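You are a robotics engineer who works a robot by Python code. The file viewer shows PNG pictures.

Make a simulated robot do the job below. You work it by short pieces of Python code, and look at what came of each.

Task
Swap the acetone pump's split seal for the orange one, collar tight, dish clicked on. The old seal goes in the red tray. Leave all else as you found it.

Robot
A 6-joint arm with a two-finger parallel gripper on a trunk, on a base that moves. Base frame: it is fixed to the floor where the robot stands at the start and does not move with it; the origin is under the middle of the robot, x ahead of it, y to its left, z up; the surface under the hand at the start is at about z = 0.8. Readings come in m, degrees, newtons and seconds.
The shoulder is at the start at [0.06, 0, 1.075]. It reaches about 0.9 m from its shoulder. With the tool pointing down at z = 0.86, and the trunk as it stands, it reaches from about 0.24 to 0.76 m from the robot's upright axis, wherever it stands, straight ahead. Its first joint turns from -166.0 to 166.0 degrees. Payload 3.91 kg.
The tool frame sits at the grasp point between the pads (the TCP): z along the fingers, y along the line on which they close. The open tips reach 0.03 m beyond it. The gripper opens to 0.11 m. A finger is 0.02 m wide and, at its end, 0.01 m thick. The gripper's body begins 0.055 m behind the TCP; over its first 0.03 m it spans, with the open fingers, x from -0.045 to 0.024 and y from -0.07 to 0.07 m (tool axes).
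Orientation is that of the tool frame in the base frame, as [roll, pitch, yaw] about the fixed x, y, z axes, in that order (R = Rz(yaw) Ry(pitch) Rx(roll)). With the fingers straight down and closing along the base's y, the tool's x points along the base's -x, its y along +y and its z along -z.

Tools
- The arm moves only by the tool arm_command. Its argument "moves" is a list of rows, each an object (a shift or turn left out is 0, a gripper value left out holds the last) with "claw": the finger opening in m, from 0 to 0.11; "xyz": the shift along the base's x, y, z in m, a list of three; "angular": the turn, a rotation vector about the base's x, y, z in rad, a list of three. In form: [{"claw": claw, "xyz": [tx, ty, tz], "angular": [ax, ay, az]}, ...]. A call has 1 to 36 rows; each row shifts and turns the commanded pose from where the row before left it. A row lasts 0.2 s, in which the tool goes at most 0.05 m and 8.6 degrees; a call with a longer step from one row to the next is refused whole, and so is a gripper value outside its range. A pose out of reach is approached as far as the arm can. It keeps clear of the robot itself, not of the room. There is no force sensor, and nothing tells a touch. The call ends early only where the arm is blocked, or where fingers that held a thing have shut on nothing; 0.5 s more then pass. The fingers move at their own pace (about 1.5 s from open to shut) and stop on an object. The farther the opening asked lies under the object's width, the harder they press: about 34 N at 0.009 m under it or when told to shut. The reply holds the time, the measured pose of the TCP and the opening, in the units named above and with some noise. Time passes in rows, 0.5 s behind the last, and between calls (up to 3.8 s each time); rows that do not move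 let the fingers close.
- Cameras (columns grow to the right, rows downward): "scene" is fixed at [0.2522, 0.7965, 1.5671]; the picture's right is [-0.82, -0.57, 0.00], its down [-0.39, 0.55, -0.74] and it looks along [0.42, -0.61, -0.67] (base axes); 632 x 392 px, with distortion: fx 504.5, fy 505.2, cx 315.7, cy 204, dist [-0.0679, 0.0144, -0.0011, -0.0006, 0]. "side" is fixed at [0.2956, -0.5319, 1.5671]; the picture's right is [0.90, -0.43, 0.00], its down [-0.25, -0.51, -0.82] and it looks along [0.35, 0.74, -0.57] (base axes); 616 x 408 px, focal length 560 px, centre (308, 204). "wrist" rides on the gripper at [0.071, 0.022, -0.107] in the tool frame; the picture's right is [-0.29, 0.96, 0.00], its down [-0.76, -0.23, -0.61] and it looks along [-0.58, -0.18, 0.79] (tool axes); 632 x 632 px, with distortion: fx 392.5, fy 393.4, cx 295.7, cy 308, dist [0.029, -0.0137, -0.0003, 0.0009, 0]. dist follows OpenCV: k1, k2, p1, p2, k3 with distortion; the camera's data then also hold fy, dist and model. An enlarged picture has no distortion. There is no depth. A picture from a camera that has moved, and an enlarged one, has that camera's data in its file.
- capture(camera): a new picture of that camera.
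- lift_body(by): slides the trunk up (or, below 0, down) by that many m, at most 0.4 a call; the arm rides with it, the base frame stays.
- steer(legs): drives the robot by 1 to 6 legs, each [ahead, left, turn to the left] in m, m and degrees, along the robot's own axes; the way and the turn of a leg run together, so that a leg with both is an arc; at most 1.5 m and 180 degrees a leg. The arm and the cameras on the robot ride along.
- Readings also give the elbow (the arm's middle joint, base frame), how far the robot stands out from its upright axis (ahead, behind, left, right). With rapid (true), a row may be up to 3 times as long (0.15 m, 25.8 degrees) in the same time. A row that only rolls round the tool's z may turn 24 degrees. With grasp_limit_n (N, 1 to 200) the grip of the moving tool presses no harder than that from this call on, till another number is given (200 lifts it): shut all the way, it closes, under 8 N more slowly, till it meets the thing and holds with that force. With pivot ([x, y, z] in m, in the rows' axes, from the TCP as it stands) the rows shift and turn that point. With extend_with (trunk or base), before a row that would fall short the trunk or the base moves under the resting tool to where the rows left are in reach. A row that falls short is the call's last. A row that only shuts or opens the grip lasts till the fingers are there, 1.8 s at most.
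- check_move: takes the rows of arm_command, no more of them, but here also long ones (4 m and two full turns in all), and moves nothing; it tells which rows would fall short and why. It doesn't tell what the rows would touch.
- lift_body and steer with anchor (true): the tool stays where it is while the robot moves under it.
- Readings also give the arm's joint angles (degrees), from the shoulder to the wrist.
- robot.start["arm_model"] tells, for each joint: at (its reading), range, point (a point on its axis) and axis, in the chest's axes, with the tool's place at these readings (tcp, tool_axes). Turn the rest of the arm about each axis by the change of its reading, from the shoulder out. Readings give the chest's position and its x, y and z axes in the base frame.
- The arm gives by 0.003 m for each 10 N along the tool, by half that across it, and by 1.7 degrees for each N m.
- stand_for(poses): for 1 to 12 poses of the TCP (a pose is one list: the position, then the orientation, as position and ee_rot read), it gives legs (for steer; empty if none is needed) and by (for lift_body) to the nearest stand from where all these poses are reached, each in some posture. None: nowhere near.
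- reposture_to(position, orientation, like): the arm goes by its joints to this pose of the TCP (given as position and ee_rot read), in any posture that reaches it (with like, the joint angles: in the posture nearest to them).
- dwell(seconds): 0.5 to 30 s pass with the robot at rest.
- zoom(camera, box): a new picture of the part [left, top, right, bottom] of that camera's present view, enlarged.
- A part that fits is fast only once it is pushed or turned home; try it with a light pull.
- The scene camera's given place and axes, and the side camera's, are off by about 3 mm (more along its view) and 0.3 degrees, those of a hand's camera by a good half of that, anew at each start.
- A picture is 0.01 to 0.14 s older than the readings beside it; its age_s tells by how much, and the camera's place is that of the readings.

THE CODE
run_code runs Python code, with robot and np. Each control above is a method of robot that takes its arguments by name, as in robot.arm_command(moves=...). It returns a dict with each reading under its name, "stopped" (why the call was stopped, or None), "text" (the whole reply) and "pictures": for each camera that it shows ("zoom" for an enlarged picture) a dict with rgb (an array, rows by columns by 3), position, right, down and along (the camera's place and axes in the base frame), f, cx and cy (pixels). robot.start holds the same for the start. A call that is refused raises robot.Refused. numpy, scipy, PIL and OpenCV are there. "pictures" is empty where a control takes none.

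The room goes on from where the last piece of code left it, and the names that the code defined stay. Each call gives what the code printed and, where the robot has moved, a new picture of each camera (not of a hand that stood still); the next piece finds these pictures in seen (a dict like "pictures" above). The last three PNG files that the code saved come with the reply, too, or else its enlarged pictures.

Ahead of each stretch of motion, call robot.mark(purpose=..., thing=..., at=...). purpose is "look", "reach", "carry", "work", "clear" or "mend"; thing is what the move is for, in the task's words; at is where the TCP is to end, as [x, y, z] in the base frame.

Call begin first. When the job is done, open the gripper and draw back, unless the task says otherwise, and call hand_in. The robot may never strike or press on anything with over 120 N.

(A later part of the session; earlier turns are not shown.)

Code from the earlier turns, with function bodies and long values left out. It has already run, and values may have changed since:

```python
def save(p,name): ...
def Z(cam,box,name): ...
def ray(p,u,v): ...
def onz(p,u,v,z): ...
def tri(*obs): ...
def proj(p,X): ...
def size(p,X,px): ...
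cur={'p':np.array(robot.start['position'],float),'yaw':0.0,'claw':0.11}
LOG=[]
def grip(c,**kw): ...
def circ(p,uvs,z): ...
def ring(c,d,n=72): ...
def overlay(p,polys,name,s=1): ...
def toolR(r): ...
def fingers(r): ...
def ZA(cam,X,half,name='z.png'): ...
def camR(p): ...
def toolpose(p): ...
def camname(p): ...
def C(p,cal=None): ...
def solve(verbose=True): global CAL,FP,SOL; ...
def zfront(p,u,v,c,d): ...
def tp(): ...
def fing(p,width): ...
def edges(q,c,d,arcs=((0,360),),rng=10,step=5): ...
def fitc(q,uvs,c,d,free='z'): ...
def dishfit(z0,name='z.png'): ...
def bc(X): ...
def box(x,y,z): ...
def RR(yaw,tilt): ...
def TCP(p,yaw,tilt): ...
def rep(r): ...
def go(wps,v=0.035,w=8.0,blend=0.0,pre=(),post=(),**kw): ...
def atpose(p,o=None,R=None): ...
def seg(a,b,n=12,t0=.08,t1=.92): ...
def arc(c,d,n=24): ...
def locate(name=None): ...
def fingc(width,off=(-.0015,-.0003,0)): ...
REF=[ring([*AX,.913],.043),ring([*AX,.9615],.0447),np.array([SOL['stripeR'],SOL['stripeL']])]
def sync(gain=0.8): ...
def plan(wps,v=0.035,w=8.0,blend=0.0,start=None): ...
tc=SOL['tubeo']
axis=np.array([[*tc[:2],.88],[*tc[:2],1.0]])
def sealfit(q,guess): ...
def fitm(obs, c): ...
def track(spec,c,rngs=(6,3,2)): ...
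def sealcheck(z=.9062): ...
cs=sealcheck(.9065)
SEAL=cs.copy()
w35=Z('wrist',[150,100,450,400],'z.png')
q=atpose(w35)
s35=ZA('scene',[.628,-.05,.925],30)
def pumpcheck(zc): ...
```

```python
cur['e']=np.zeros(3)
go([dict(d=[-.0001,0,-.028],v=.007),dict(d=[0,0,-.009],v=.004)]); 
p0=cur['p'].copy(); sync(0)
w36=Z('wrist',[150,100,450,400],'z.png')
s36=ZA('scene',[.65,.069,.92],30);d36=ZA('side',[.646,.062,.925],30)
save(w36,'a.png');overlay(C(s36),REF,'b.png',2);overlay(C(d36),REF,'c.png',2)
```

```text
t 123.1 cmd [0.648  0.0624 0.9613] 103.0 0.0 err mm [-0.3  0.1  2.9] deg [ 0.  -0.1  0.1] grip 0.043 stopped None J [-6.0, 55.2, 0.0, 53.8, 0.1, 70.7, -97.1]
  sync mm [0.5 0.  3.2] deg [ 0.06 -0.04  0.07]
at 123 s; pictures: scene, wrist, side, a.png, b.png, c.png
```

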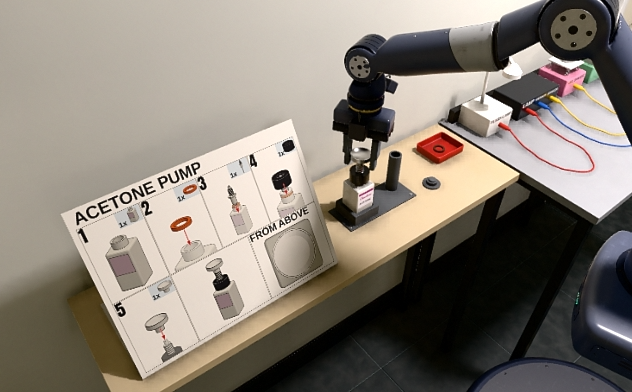

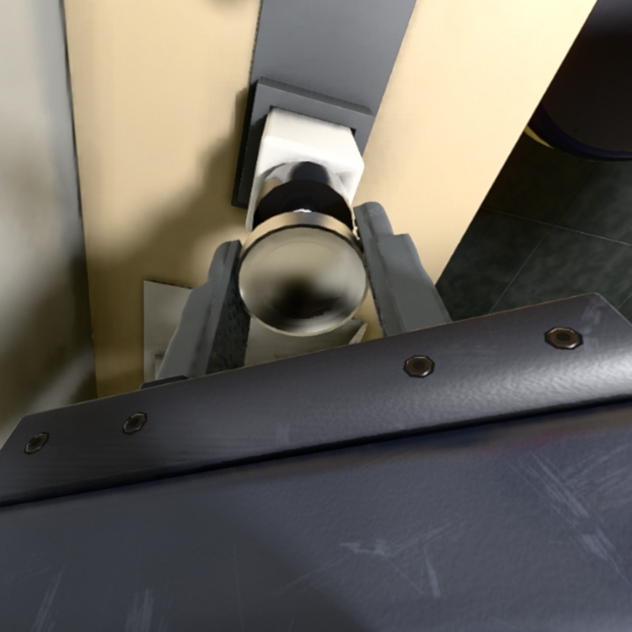

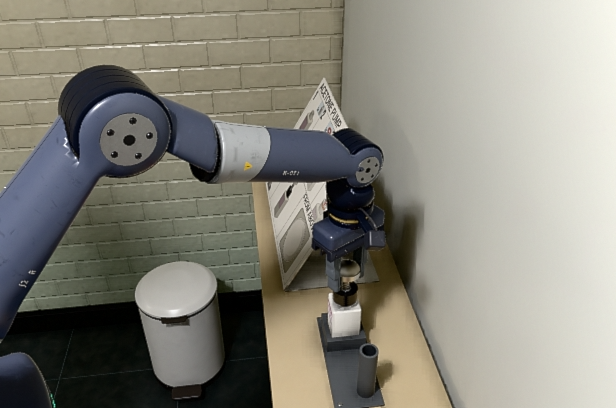

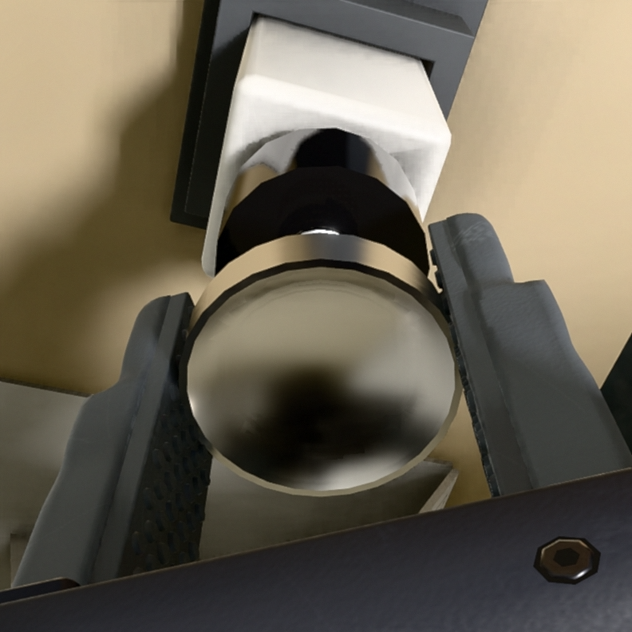

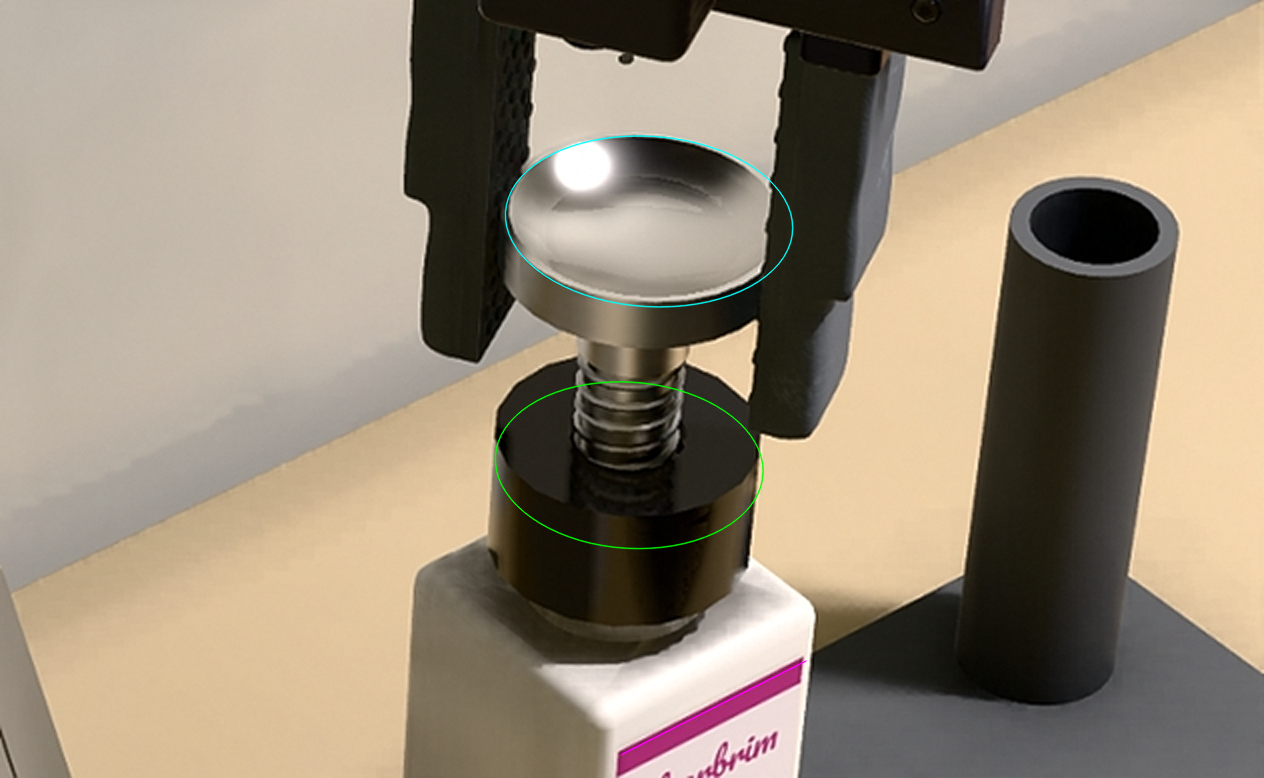

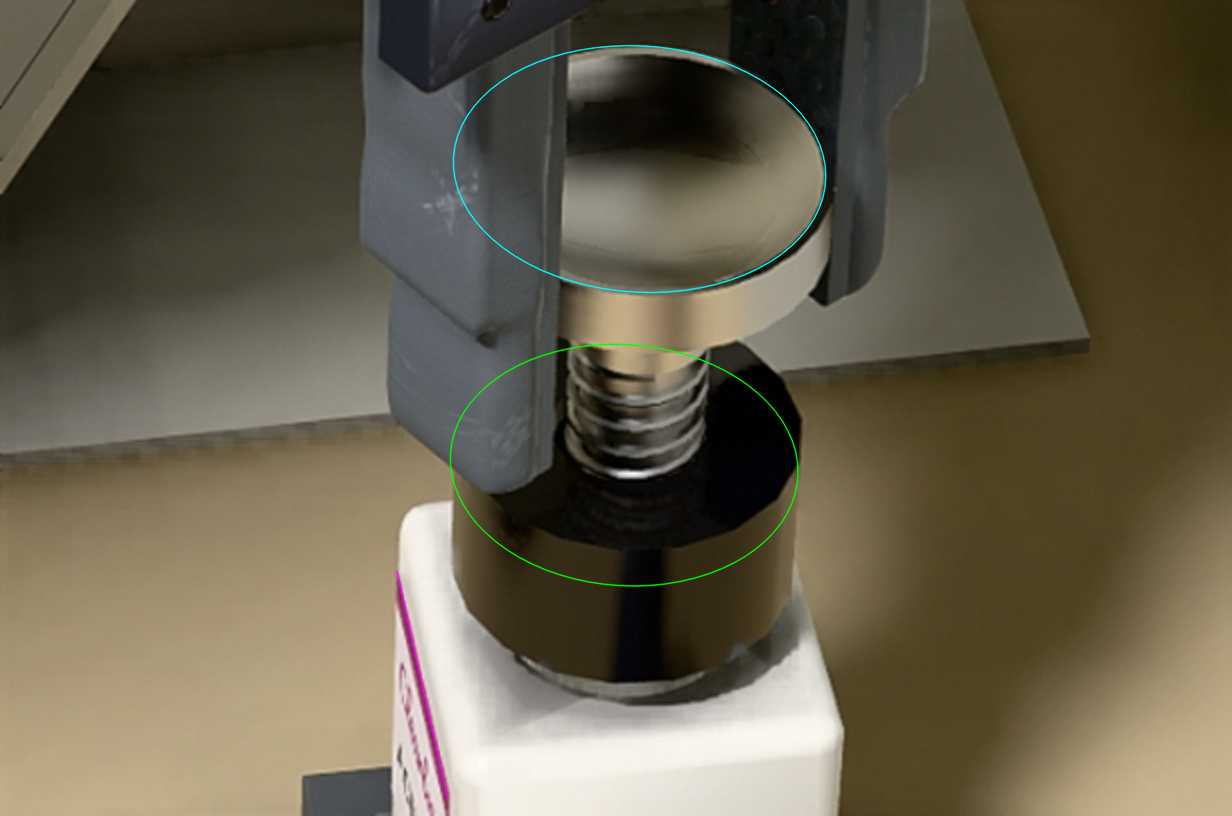

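```python
robot.mark(purpose='clear',thing='dish',at=[.648,.0624,.9635])
cur['e']=np.zeros(3)
go([dict(d=[0,0,.002])],post=[{'claw':0.062}]); sync(.5)
CA=np.array([.6482,.0622])
robot.mark(purpose='reach',thing='collar',at=list(TCP([*CA,.928],123,22)))
go([dict(p=[*CA,.928],yaw=123,tilt=22)],w=7); sync(.5)
w37=Z('wrist',[150,100,450,400],'z.png');q=atpose(w37)
overlay(q,[ring([*cur['p'][:2],.920],.043)],'a.png',1.5)
s37=ZA('scene',[.65,.069,.92],30);overlay(C(s37),REF+fingc(.062),'b.png',2)
```

```text
t 124.0 cmd [0.648  0.0624 0.9633] 103.0 0.0 err mm [-0.1 -0.3  0.5] deg [0.1 0.1 0.1] grip 0.0621 stopped None J [-5.9, 55.4, 0.0, 53.6, 0.1, 71.1, -97.2]
  sync mm [ 0.3 -0.2  0.3] deg [0.05 0.08 0.07]
t 125.8 cmd [0.6482 0.0622 0.928 ] 123.0 22.0 err mm [-0.2  0.1  2.2] deg [-0.2 -0.1 -0.1] grip 0.0621 stopped None J [1.2, 66.9, 0.0, 40.3, 18.0, 85.6, -127.6]
  sync mm [0.  0.2 1.9] deg [-0.18 -0.08 -0.08]
at 126 s; pictures: scene, wrist, side, a.png, z.png, b.png
```

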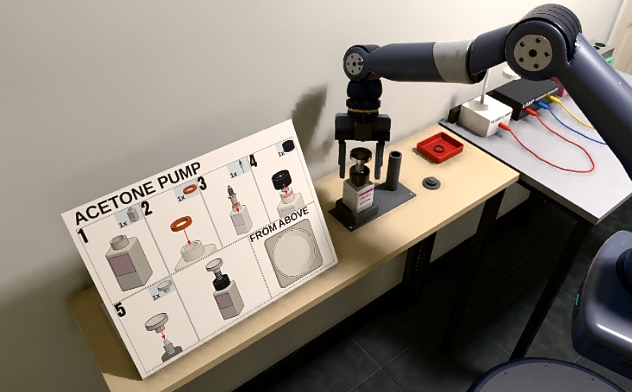

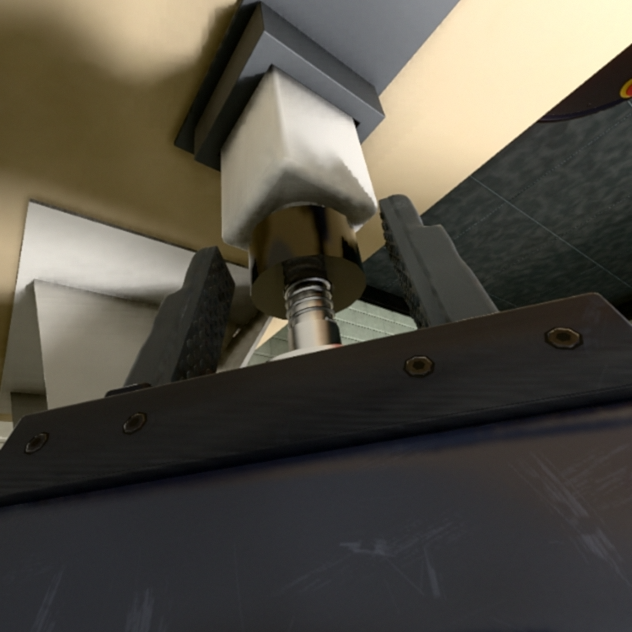

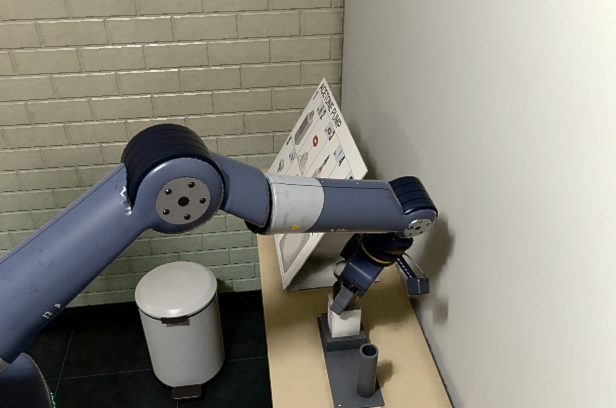

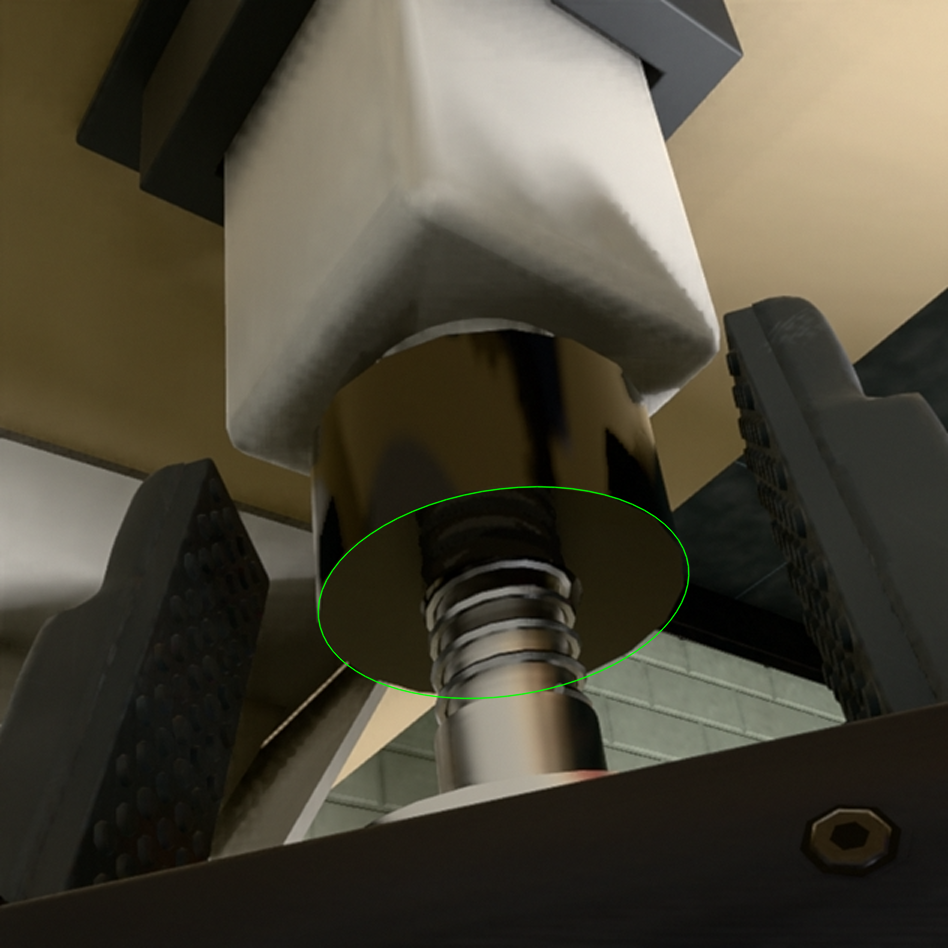

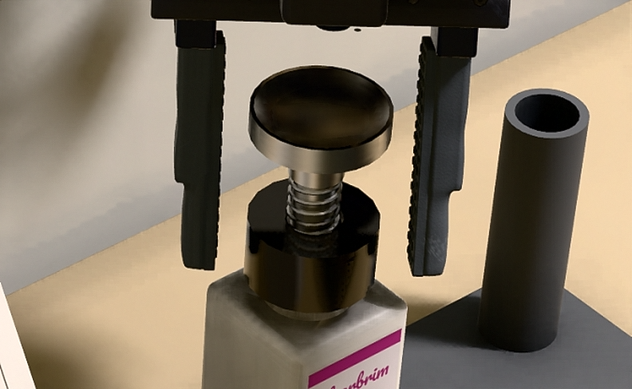

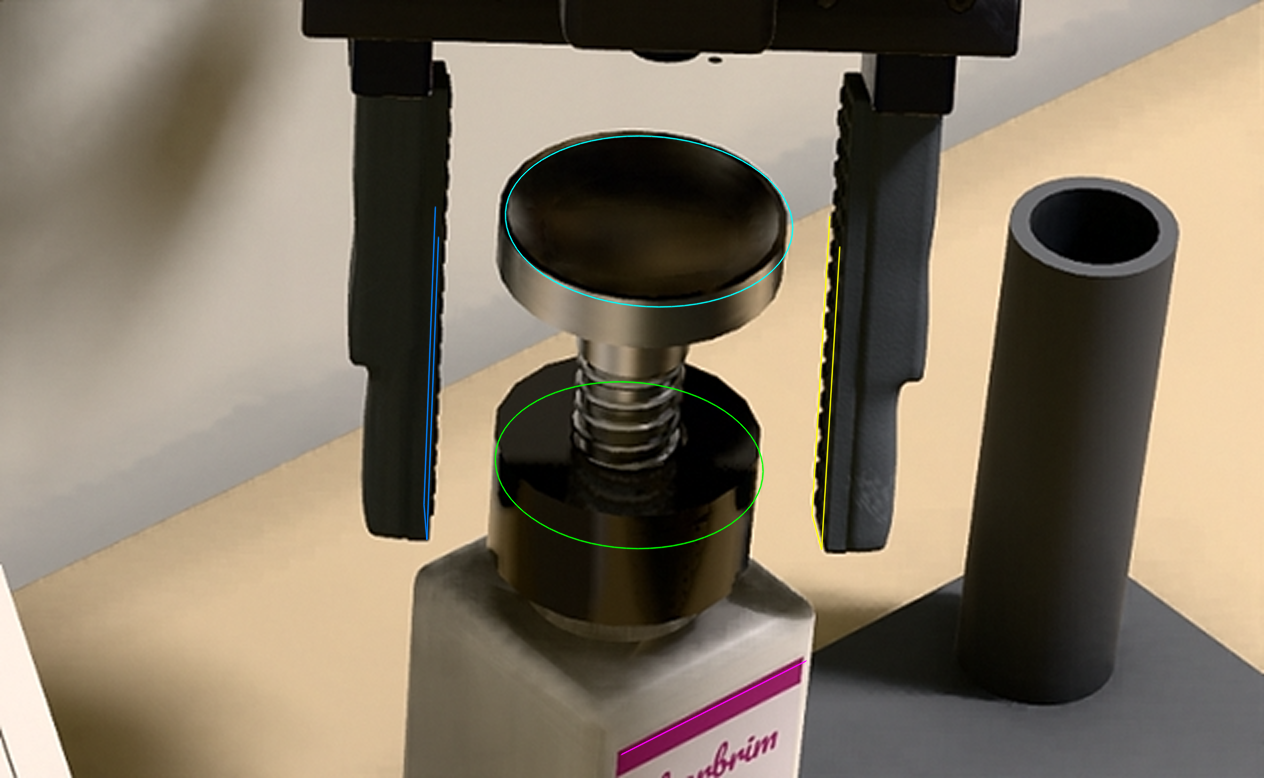

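```python
z0=cur['p'][2]
robot.mark(purpose='work',thing='collar',at=list(TCP([*CA,z0-.0022],-77,22)))
cur['e']=np.zeros(3)
go([dict(yaw=108,z=z0-.001),dict(yaw=-77,z=z0-.0022)],w=7.5,pre=[{'claw':0.0}]); sync(0)
w38=Z('wrist',[150,100,450,400],'z.png')
d38=ZA('side',[.646,.062,.925],30);s38=ZA('scene',[.65,.069,.90],30)
save(w38,'a.png');overlay(C(s38),REF,'b.png',2);overlay(C(d38),REF,'c.png',2)
```

```text
t 132.3 cmd [0.6482 0.0623 0.9268] -77.0 22.0 err mm [ 0.3 -0.7 -0.2] deg [0.1 0.3 0.1] grip 0.0419 stopped None J [-14.6, 59.0, 0.0, 56.6, -23.7, 67.0, 101.4]
  sync mm [ 0.1 -0.5 -0.1] deg [0.17 0.31 0.08]
at 132 s; pictures: scene, wrist, side, a.png, b.png, c.png
```

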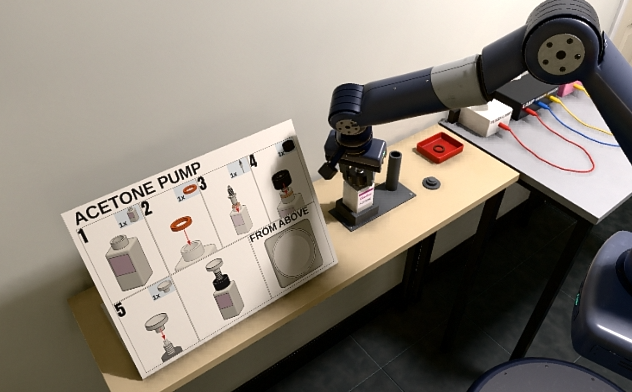

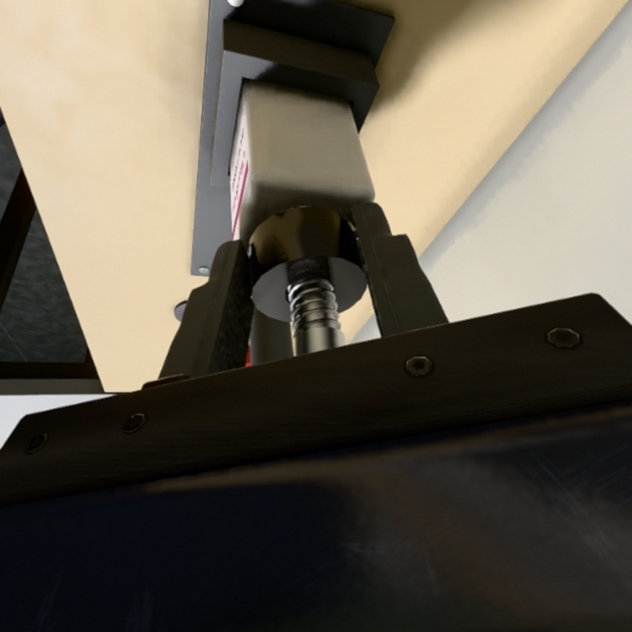

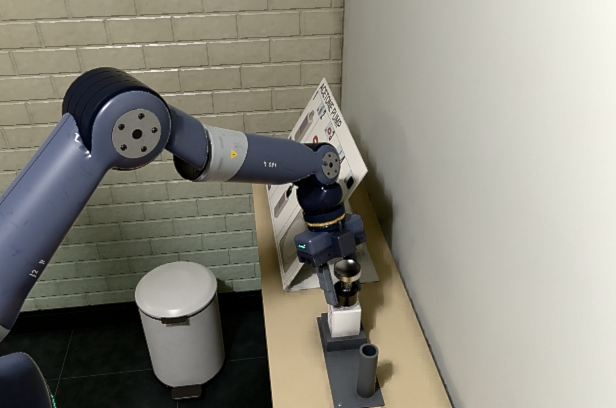

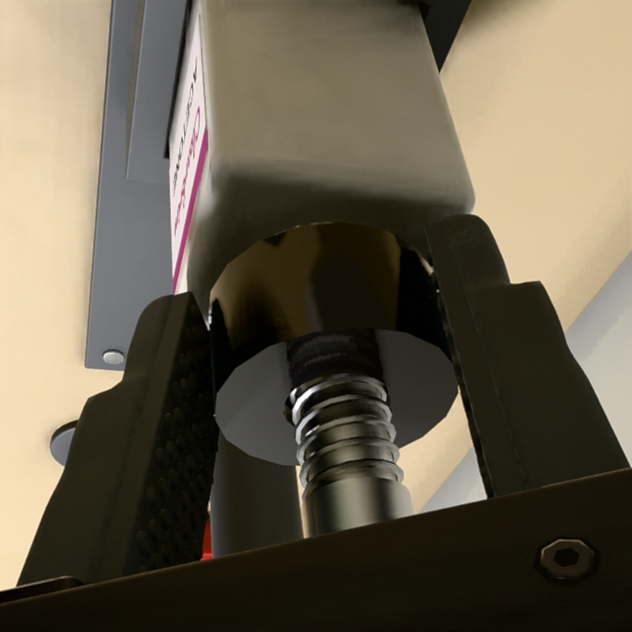

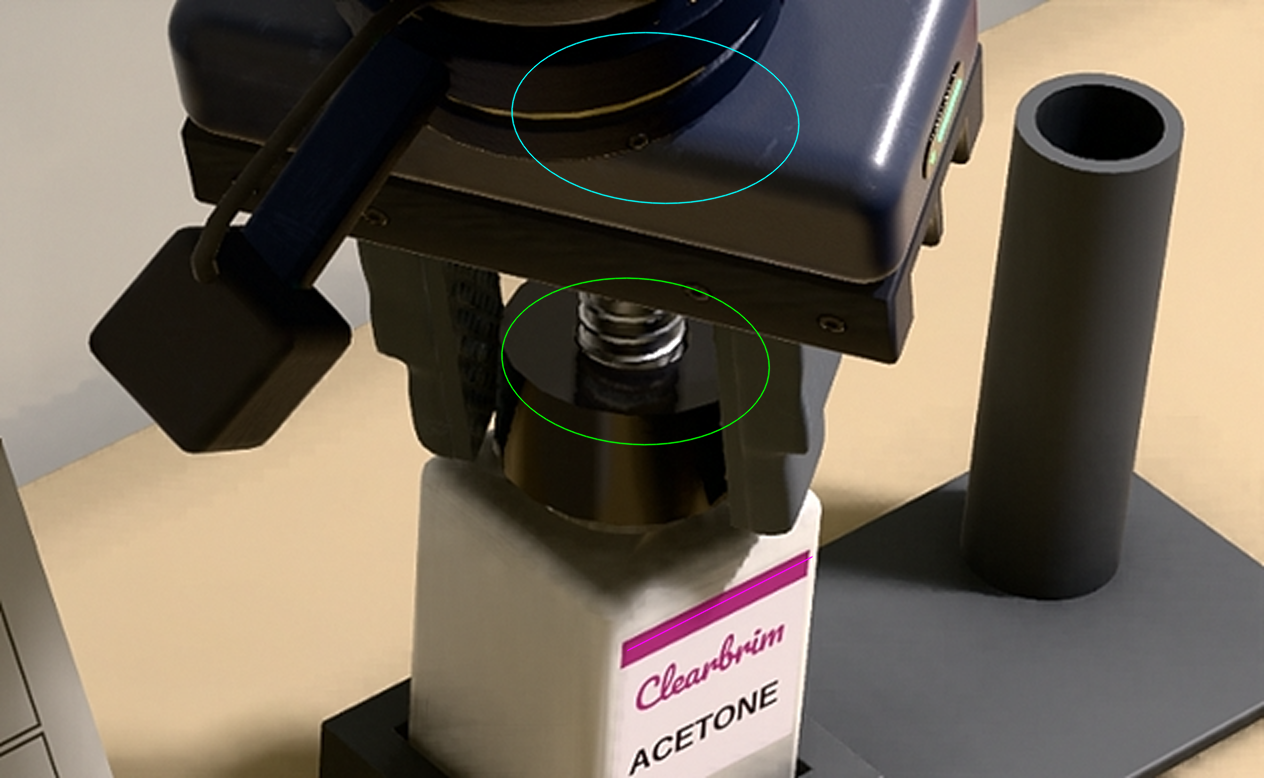

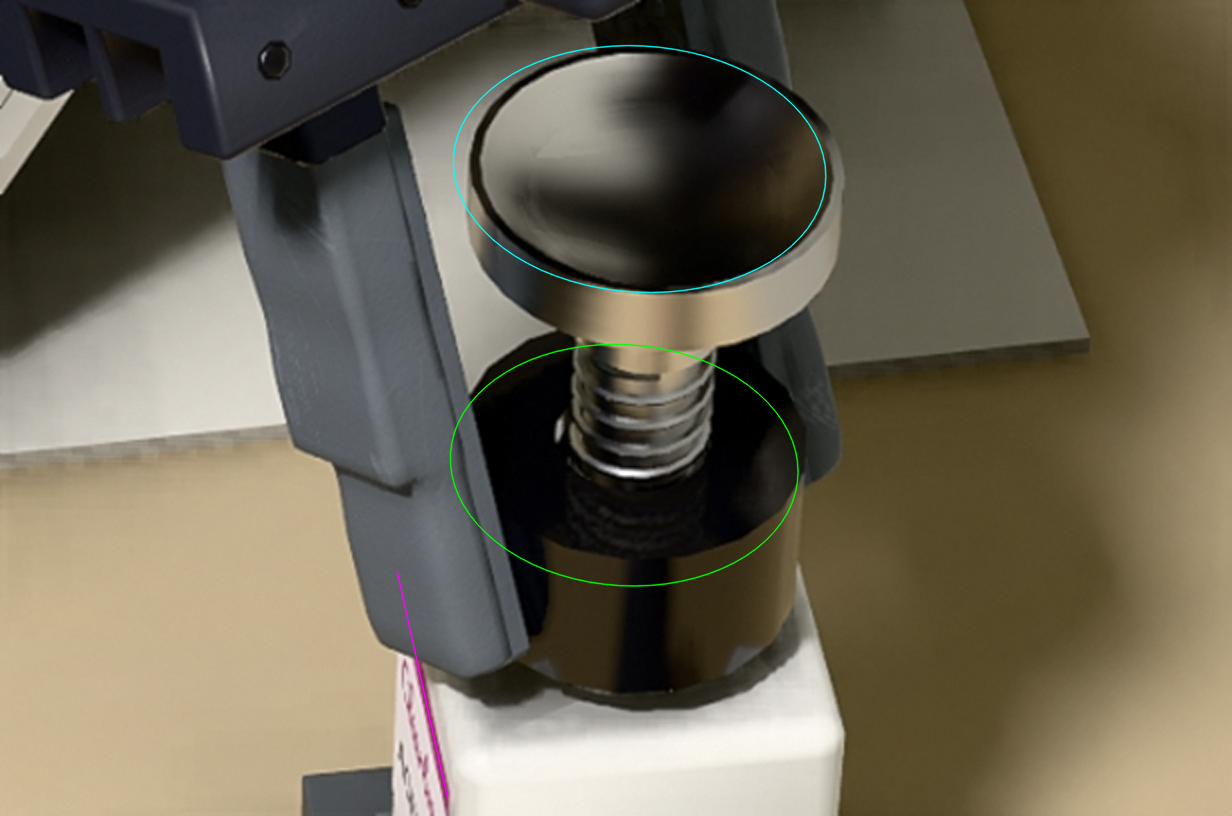

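```python
def back(z):
    robot.mark(purpose='reach',thing='collar',at=list(TCP([*CA,z],123,22)))
    grip(0.058)
    d=ZA('side',[.646,.062,.925],30)
    cur['e']=np.zeros(3)
    go([dict(yaw=123,p=[*CA,z])],w=8.4); sync(0); cur['e']=np.zeros(3)
    return d
d39=back(.9275)
w39=Z('wrist',[150,100,450,400],'z.png');q=atpose(w39); overlay(q,[ring([*cur['p'][:2],.918],.043)],'a.png',1.5)
z0=cur['p'][2]
robot.mark(purpose='work',thing='collar',at=list(TCP([*CA,z0-.0018],-77,22)))
go([dict(yaw=-77,z=z0-.0018)],w=7.5,pre=[{'claw':0.0}]); sync(0)
d40=ZA('side',[.646,.062,.925],30)
overlay(q,[ring([*CA,.918],.043)],'a.png',1.5);overlay(C(d39),REF,'b.png',2);overlay(C(d40),REF,'c.png',2)
```

```text
t 133.1 cmd [0.6482 0.0623 0.9268] -77.0 22.0 err mm [ 0.6 -0.6 -0.1] deg [ 0.1  0.4 -0. ] grip 0.0579 stopped None J [-14.7, 59.1, 0.0, 56.5, -23.7, 67.1, 101.4]
t 138.5 cmd [0.6482 0.0622 0.9275] 123.0 22.0 err mm [-0.2  0.9 -0.6] deg [-0.3  0.1 -0.1] grip 0.0579 stopped None J [1.1, 67.1, 0.0, 40.1, 17.9, 85.7, -127.4]
  sync mm [-0.1  1.1 -0.5] deg [-0.29  0.16 -0.13]
t 145.1 cmd [0.6482 0.0622 0.9257] -77.0 22.0 err mm [-0.3  1.5 -1.3] deg [0.2 0.2 0. ] grip 0.0402 stopped None J [-14.6, 59.1, 0.0, 56.8, -23.8, 66.6, 101.6]
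  sync mm [-0.4  0.8 -1.5] deg [0.19 0.17 0.05]
at 145 s; pictures: scene, wrist, side, a.png, b.png, c.png
```

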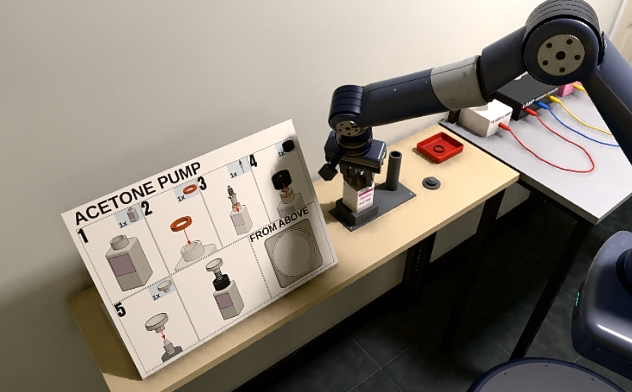

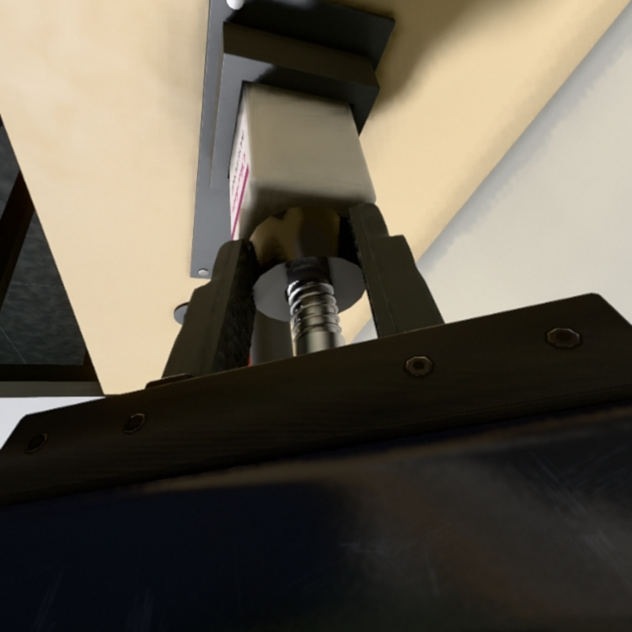

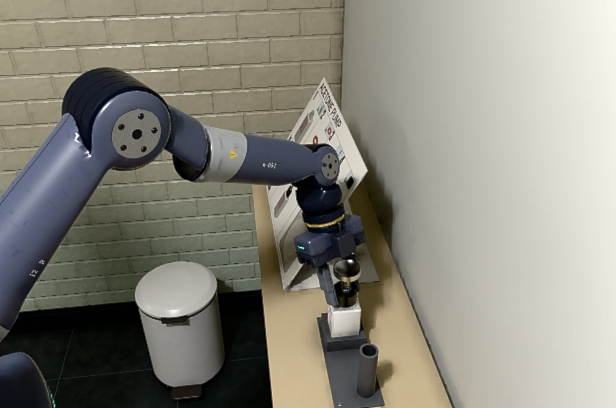

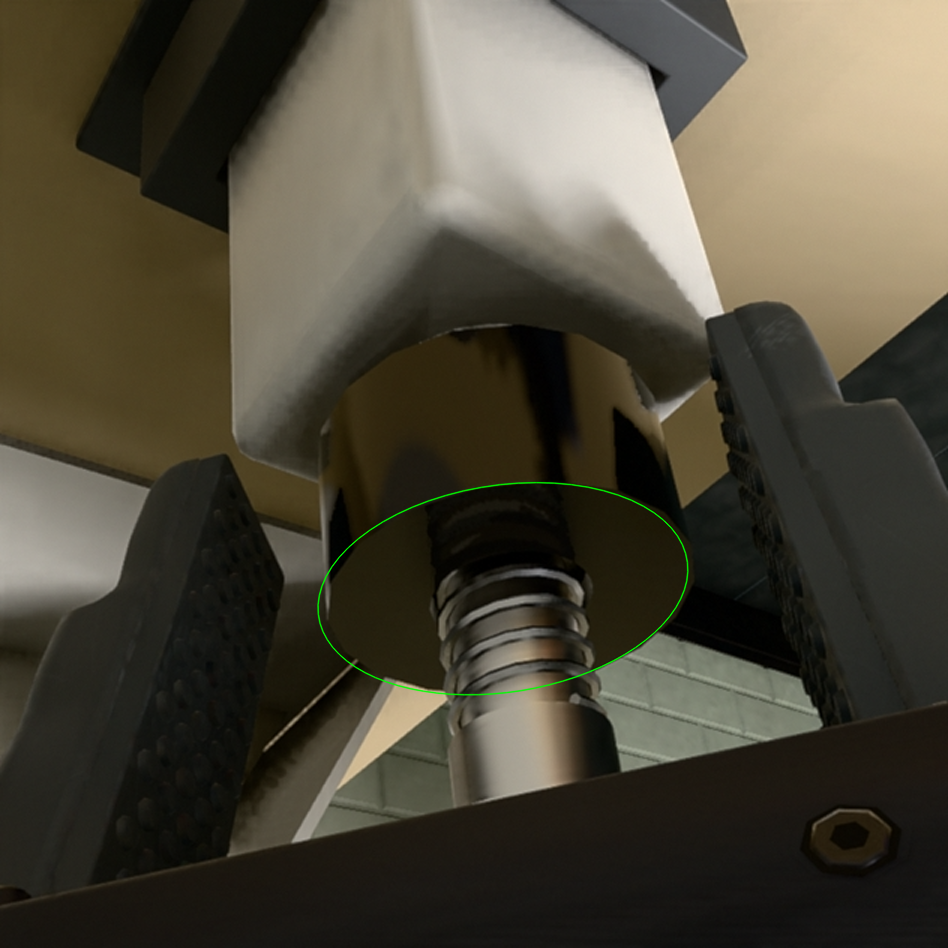

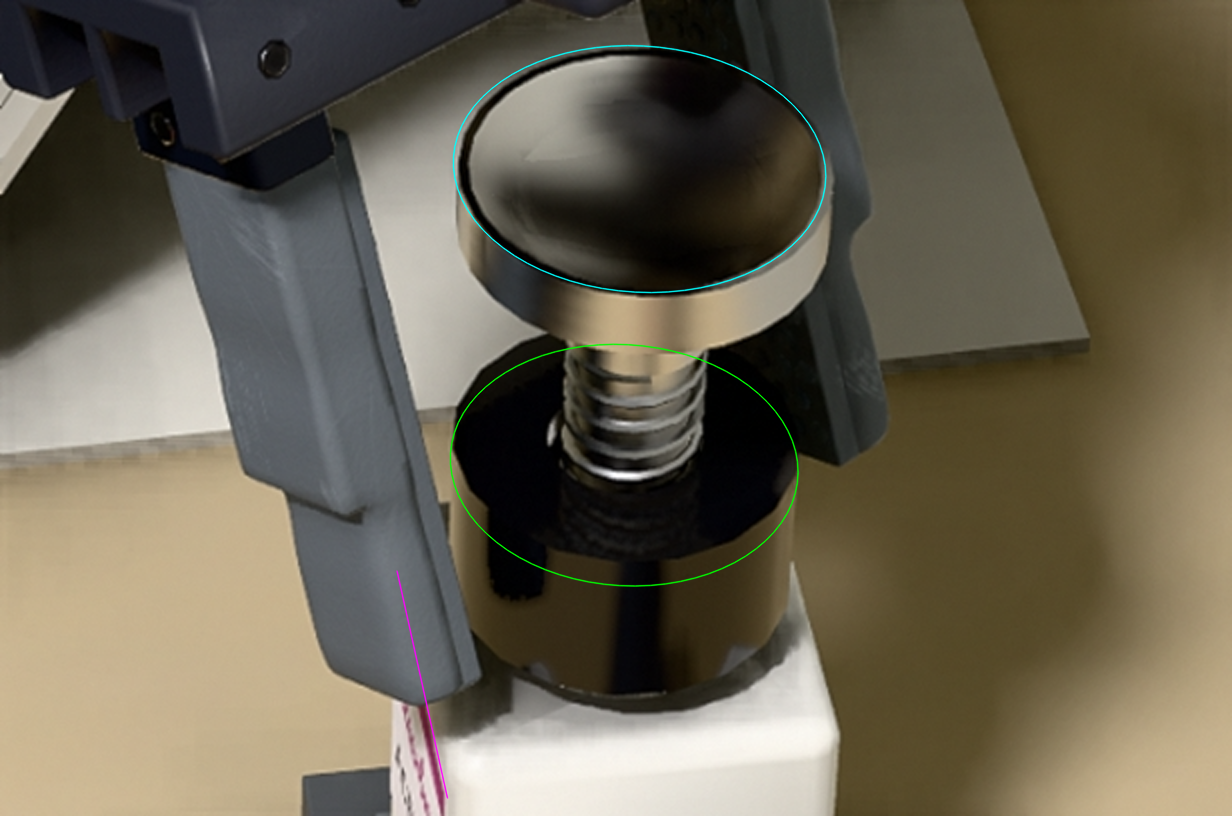

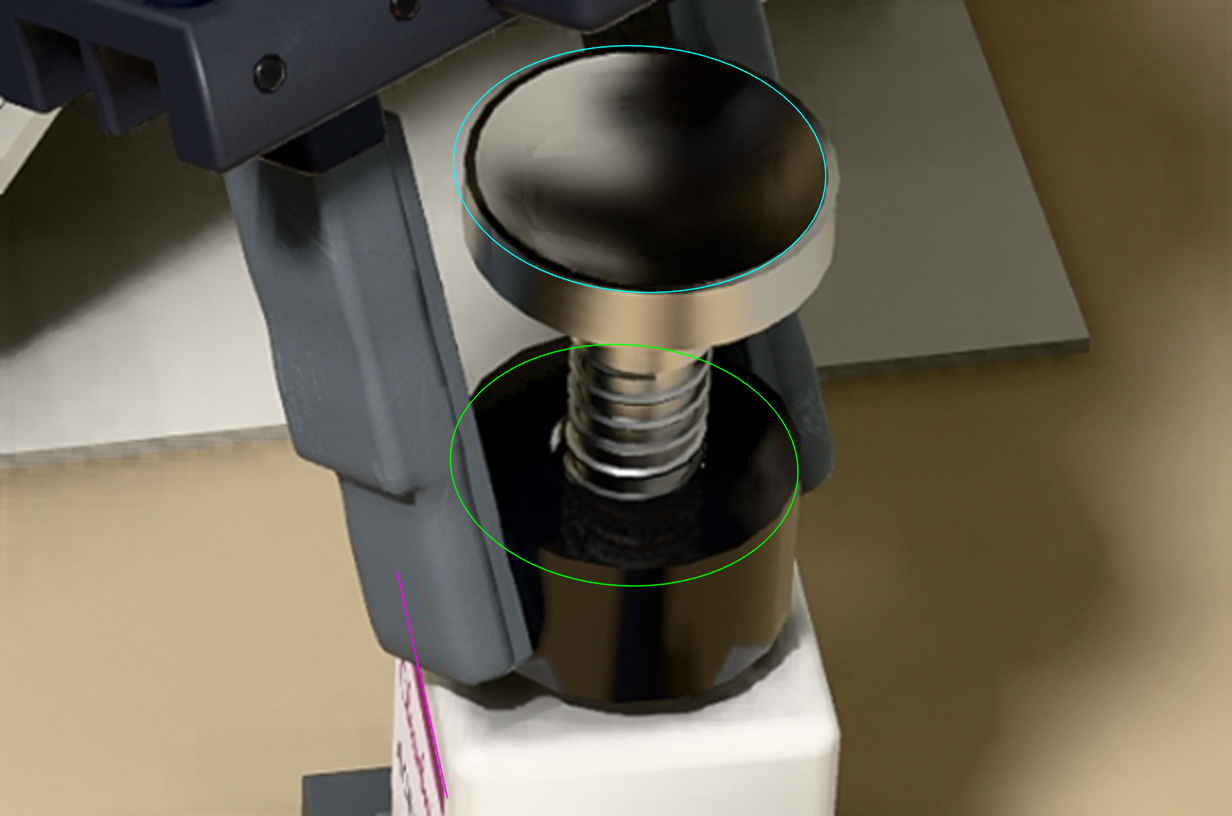

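```python
d41=back(.928)
z0=cur['p'][2]
robot.mark(purpose='work',thing='collar',at=list(TCP([*CA,z0-.0015],-77,22)))
go([dict(yaw=-77,z=z0-.0015)],w=7.5,pre=[{'claw':0.0}]); sync(0)
d42=ZA('side',[.646,.062,.925],30)
w42=Z('wrist',[150,100,450,400],'z.png')
save(w42,'a.png');overlay(C(d41),REF,'b.png',2);overlay(C(d42),REF,'c.png',2)
```

```text
t 145.8 cmd [0.6482 0.0622 0.9257] -77.0 22.0 err mm [ 0.2  1.8 -1.8] deg [ 0.1  0.3 -0. ] grip 0.0583 stopped None J [-14.7, 59.2, 0.0, 56.6, -23.8, 66.8, 101.6]
t 151.2 cmd [0.6482 0.0622 0.928 ] 123.0 22.0 err mm [ 1.3  0.7 -0.9] deg [-0.3  0.   0.4] grip 0.0583 stopped None J [1.1, 67.2, 0.0, 39.9, 17.8, 85.9, -127.7]
  sync mm [ 0.8  1.6 -1. ] deg [-0.29  0.01  0.39]
t 157.8 cmd [0.6482 0.0622 0.9265] -77.0 22.0 err mm [-0.2  1.1 -1.5] deg [0.1 0.2 0. ] grip 0.042 stopped None J [-14.8, 59.3, 0.0, 56.5, -24.0, 66.9, 101.7]
  sync mm [-0.6  1.  -1.4] deg [0.01 0.19 0.07]
at 158 s; pictures: scene, wrist, side, a.png, b.png, c.png
```

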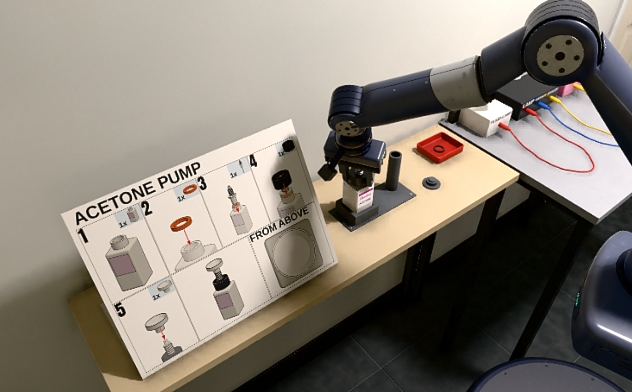

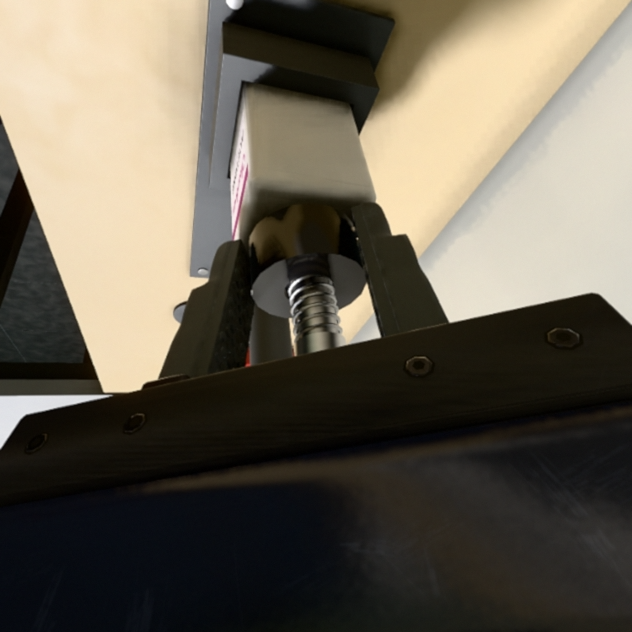

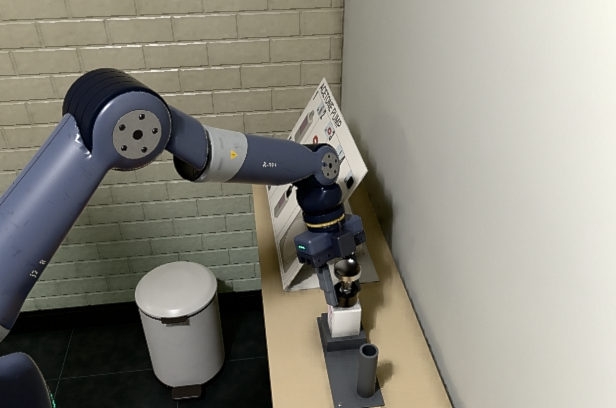

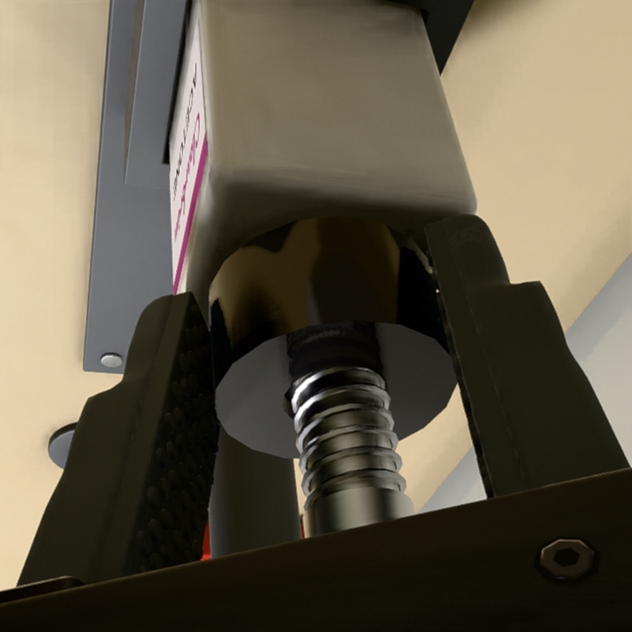

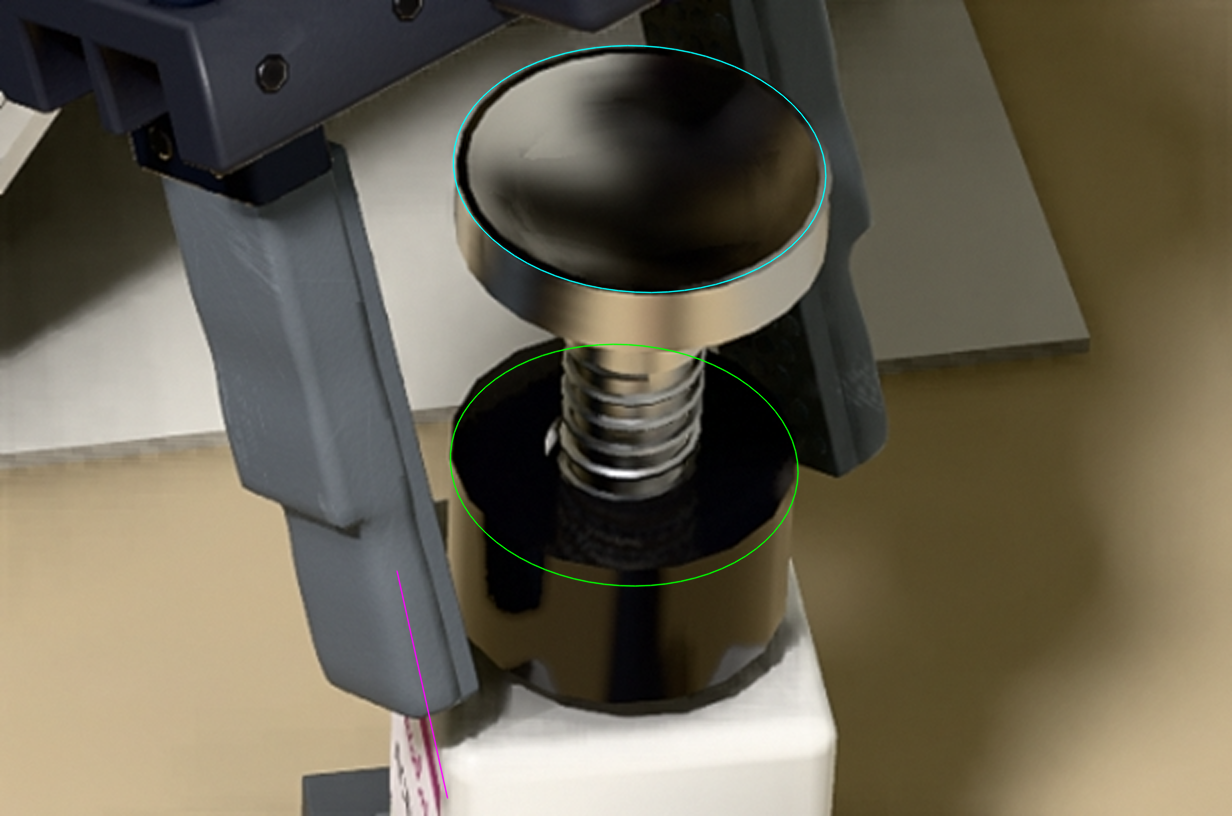

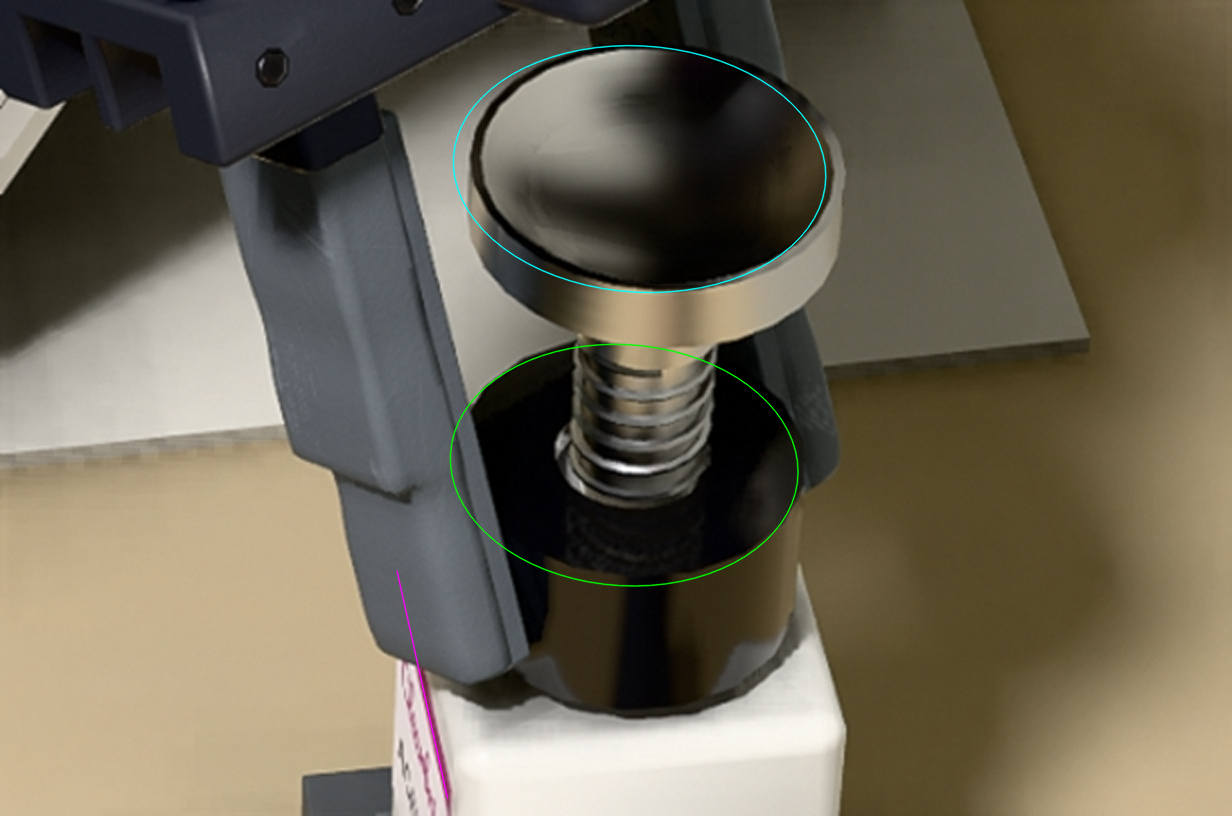

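```python
d43=back(.9275)
z0=cur['p'][2]
robot.mark(purpose='work',thing='collar',at=list(TCP([*CA,z0-.0012],-20,22)))
grip(0.0)
w43=Z('wrist',[220,170,390,340],'a.png')
go([dict(yaw=23,z=z0-.0008),dict(yaw=-2,z=z0-.001,w=5)],w=7.5); sync(0); cur['e']=np.zeros(3)
w44=Z('wrist',[220,170,390,340],'b.png')
d44=ZA('side',[.646,.062,.925],30)
overlay(w43,[],'a.png',1.5);overlay(w44,[],'b.png',1.5);overlay(C(d44),REF,'c.png',2)
```

```text
t 158.4 cmd [0.6482 0.0622 0.9265] -77.0 22.0 err mm [ 1.1  1.1 -2.8] deg [-0.3  0.2  0.1] grip 0.0577 stopped None J [-14.7, 59.5, 0.0, 56.3, -24.1, 67.0, 101.7]
t 163.8 cmd [0.6482 0.0622 0.9275] 123.0 22.0 err mm [ 1.6 -0.6 -2.5] deg [-0.1  0.2  0.4] grip 0.0577 stopped None J [1.1, 67.7, 0.0, 39.4, 17.9, 86.1, -127.7]
  sync mm [ 2.1  0.4 -3.3] deg [-0.11  0.19  0.41]
t 164.9 cmd [0.6482 0.0622 0.9275] 123.0 22.0 err mm [ 1.3 -0.7 -2.4] deg [-0.3  0.1  0.3] grip 0.0409 stopped None J [1.1, 67.7, 0.0, 39.5, 17.8, 86.1, -127.7]
t 169.4 cmd [0.6482 0.0622 0.9265] -2.0 22.0 err mm [ 1.4  1.2 -2.2] deg [0.  0.5 0.3] grip 0.0408 stopped None J [-7.4, 48.6, 0.0, 78.3, -6.4, 31.9, 14.0]
  sync mm [ 0.8  1.1 -2.1] deg [-0.    0.43  0.27]
at 169 s; pictures: scene, wrist, side, a.png, b.png, c.png
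```

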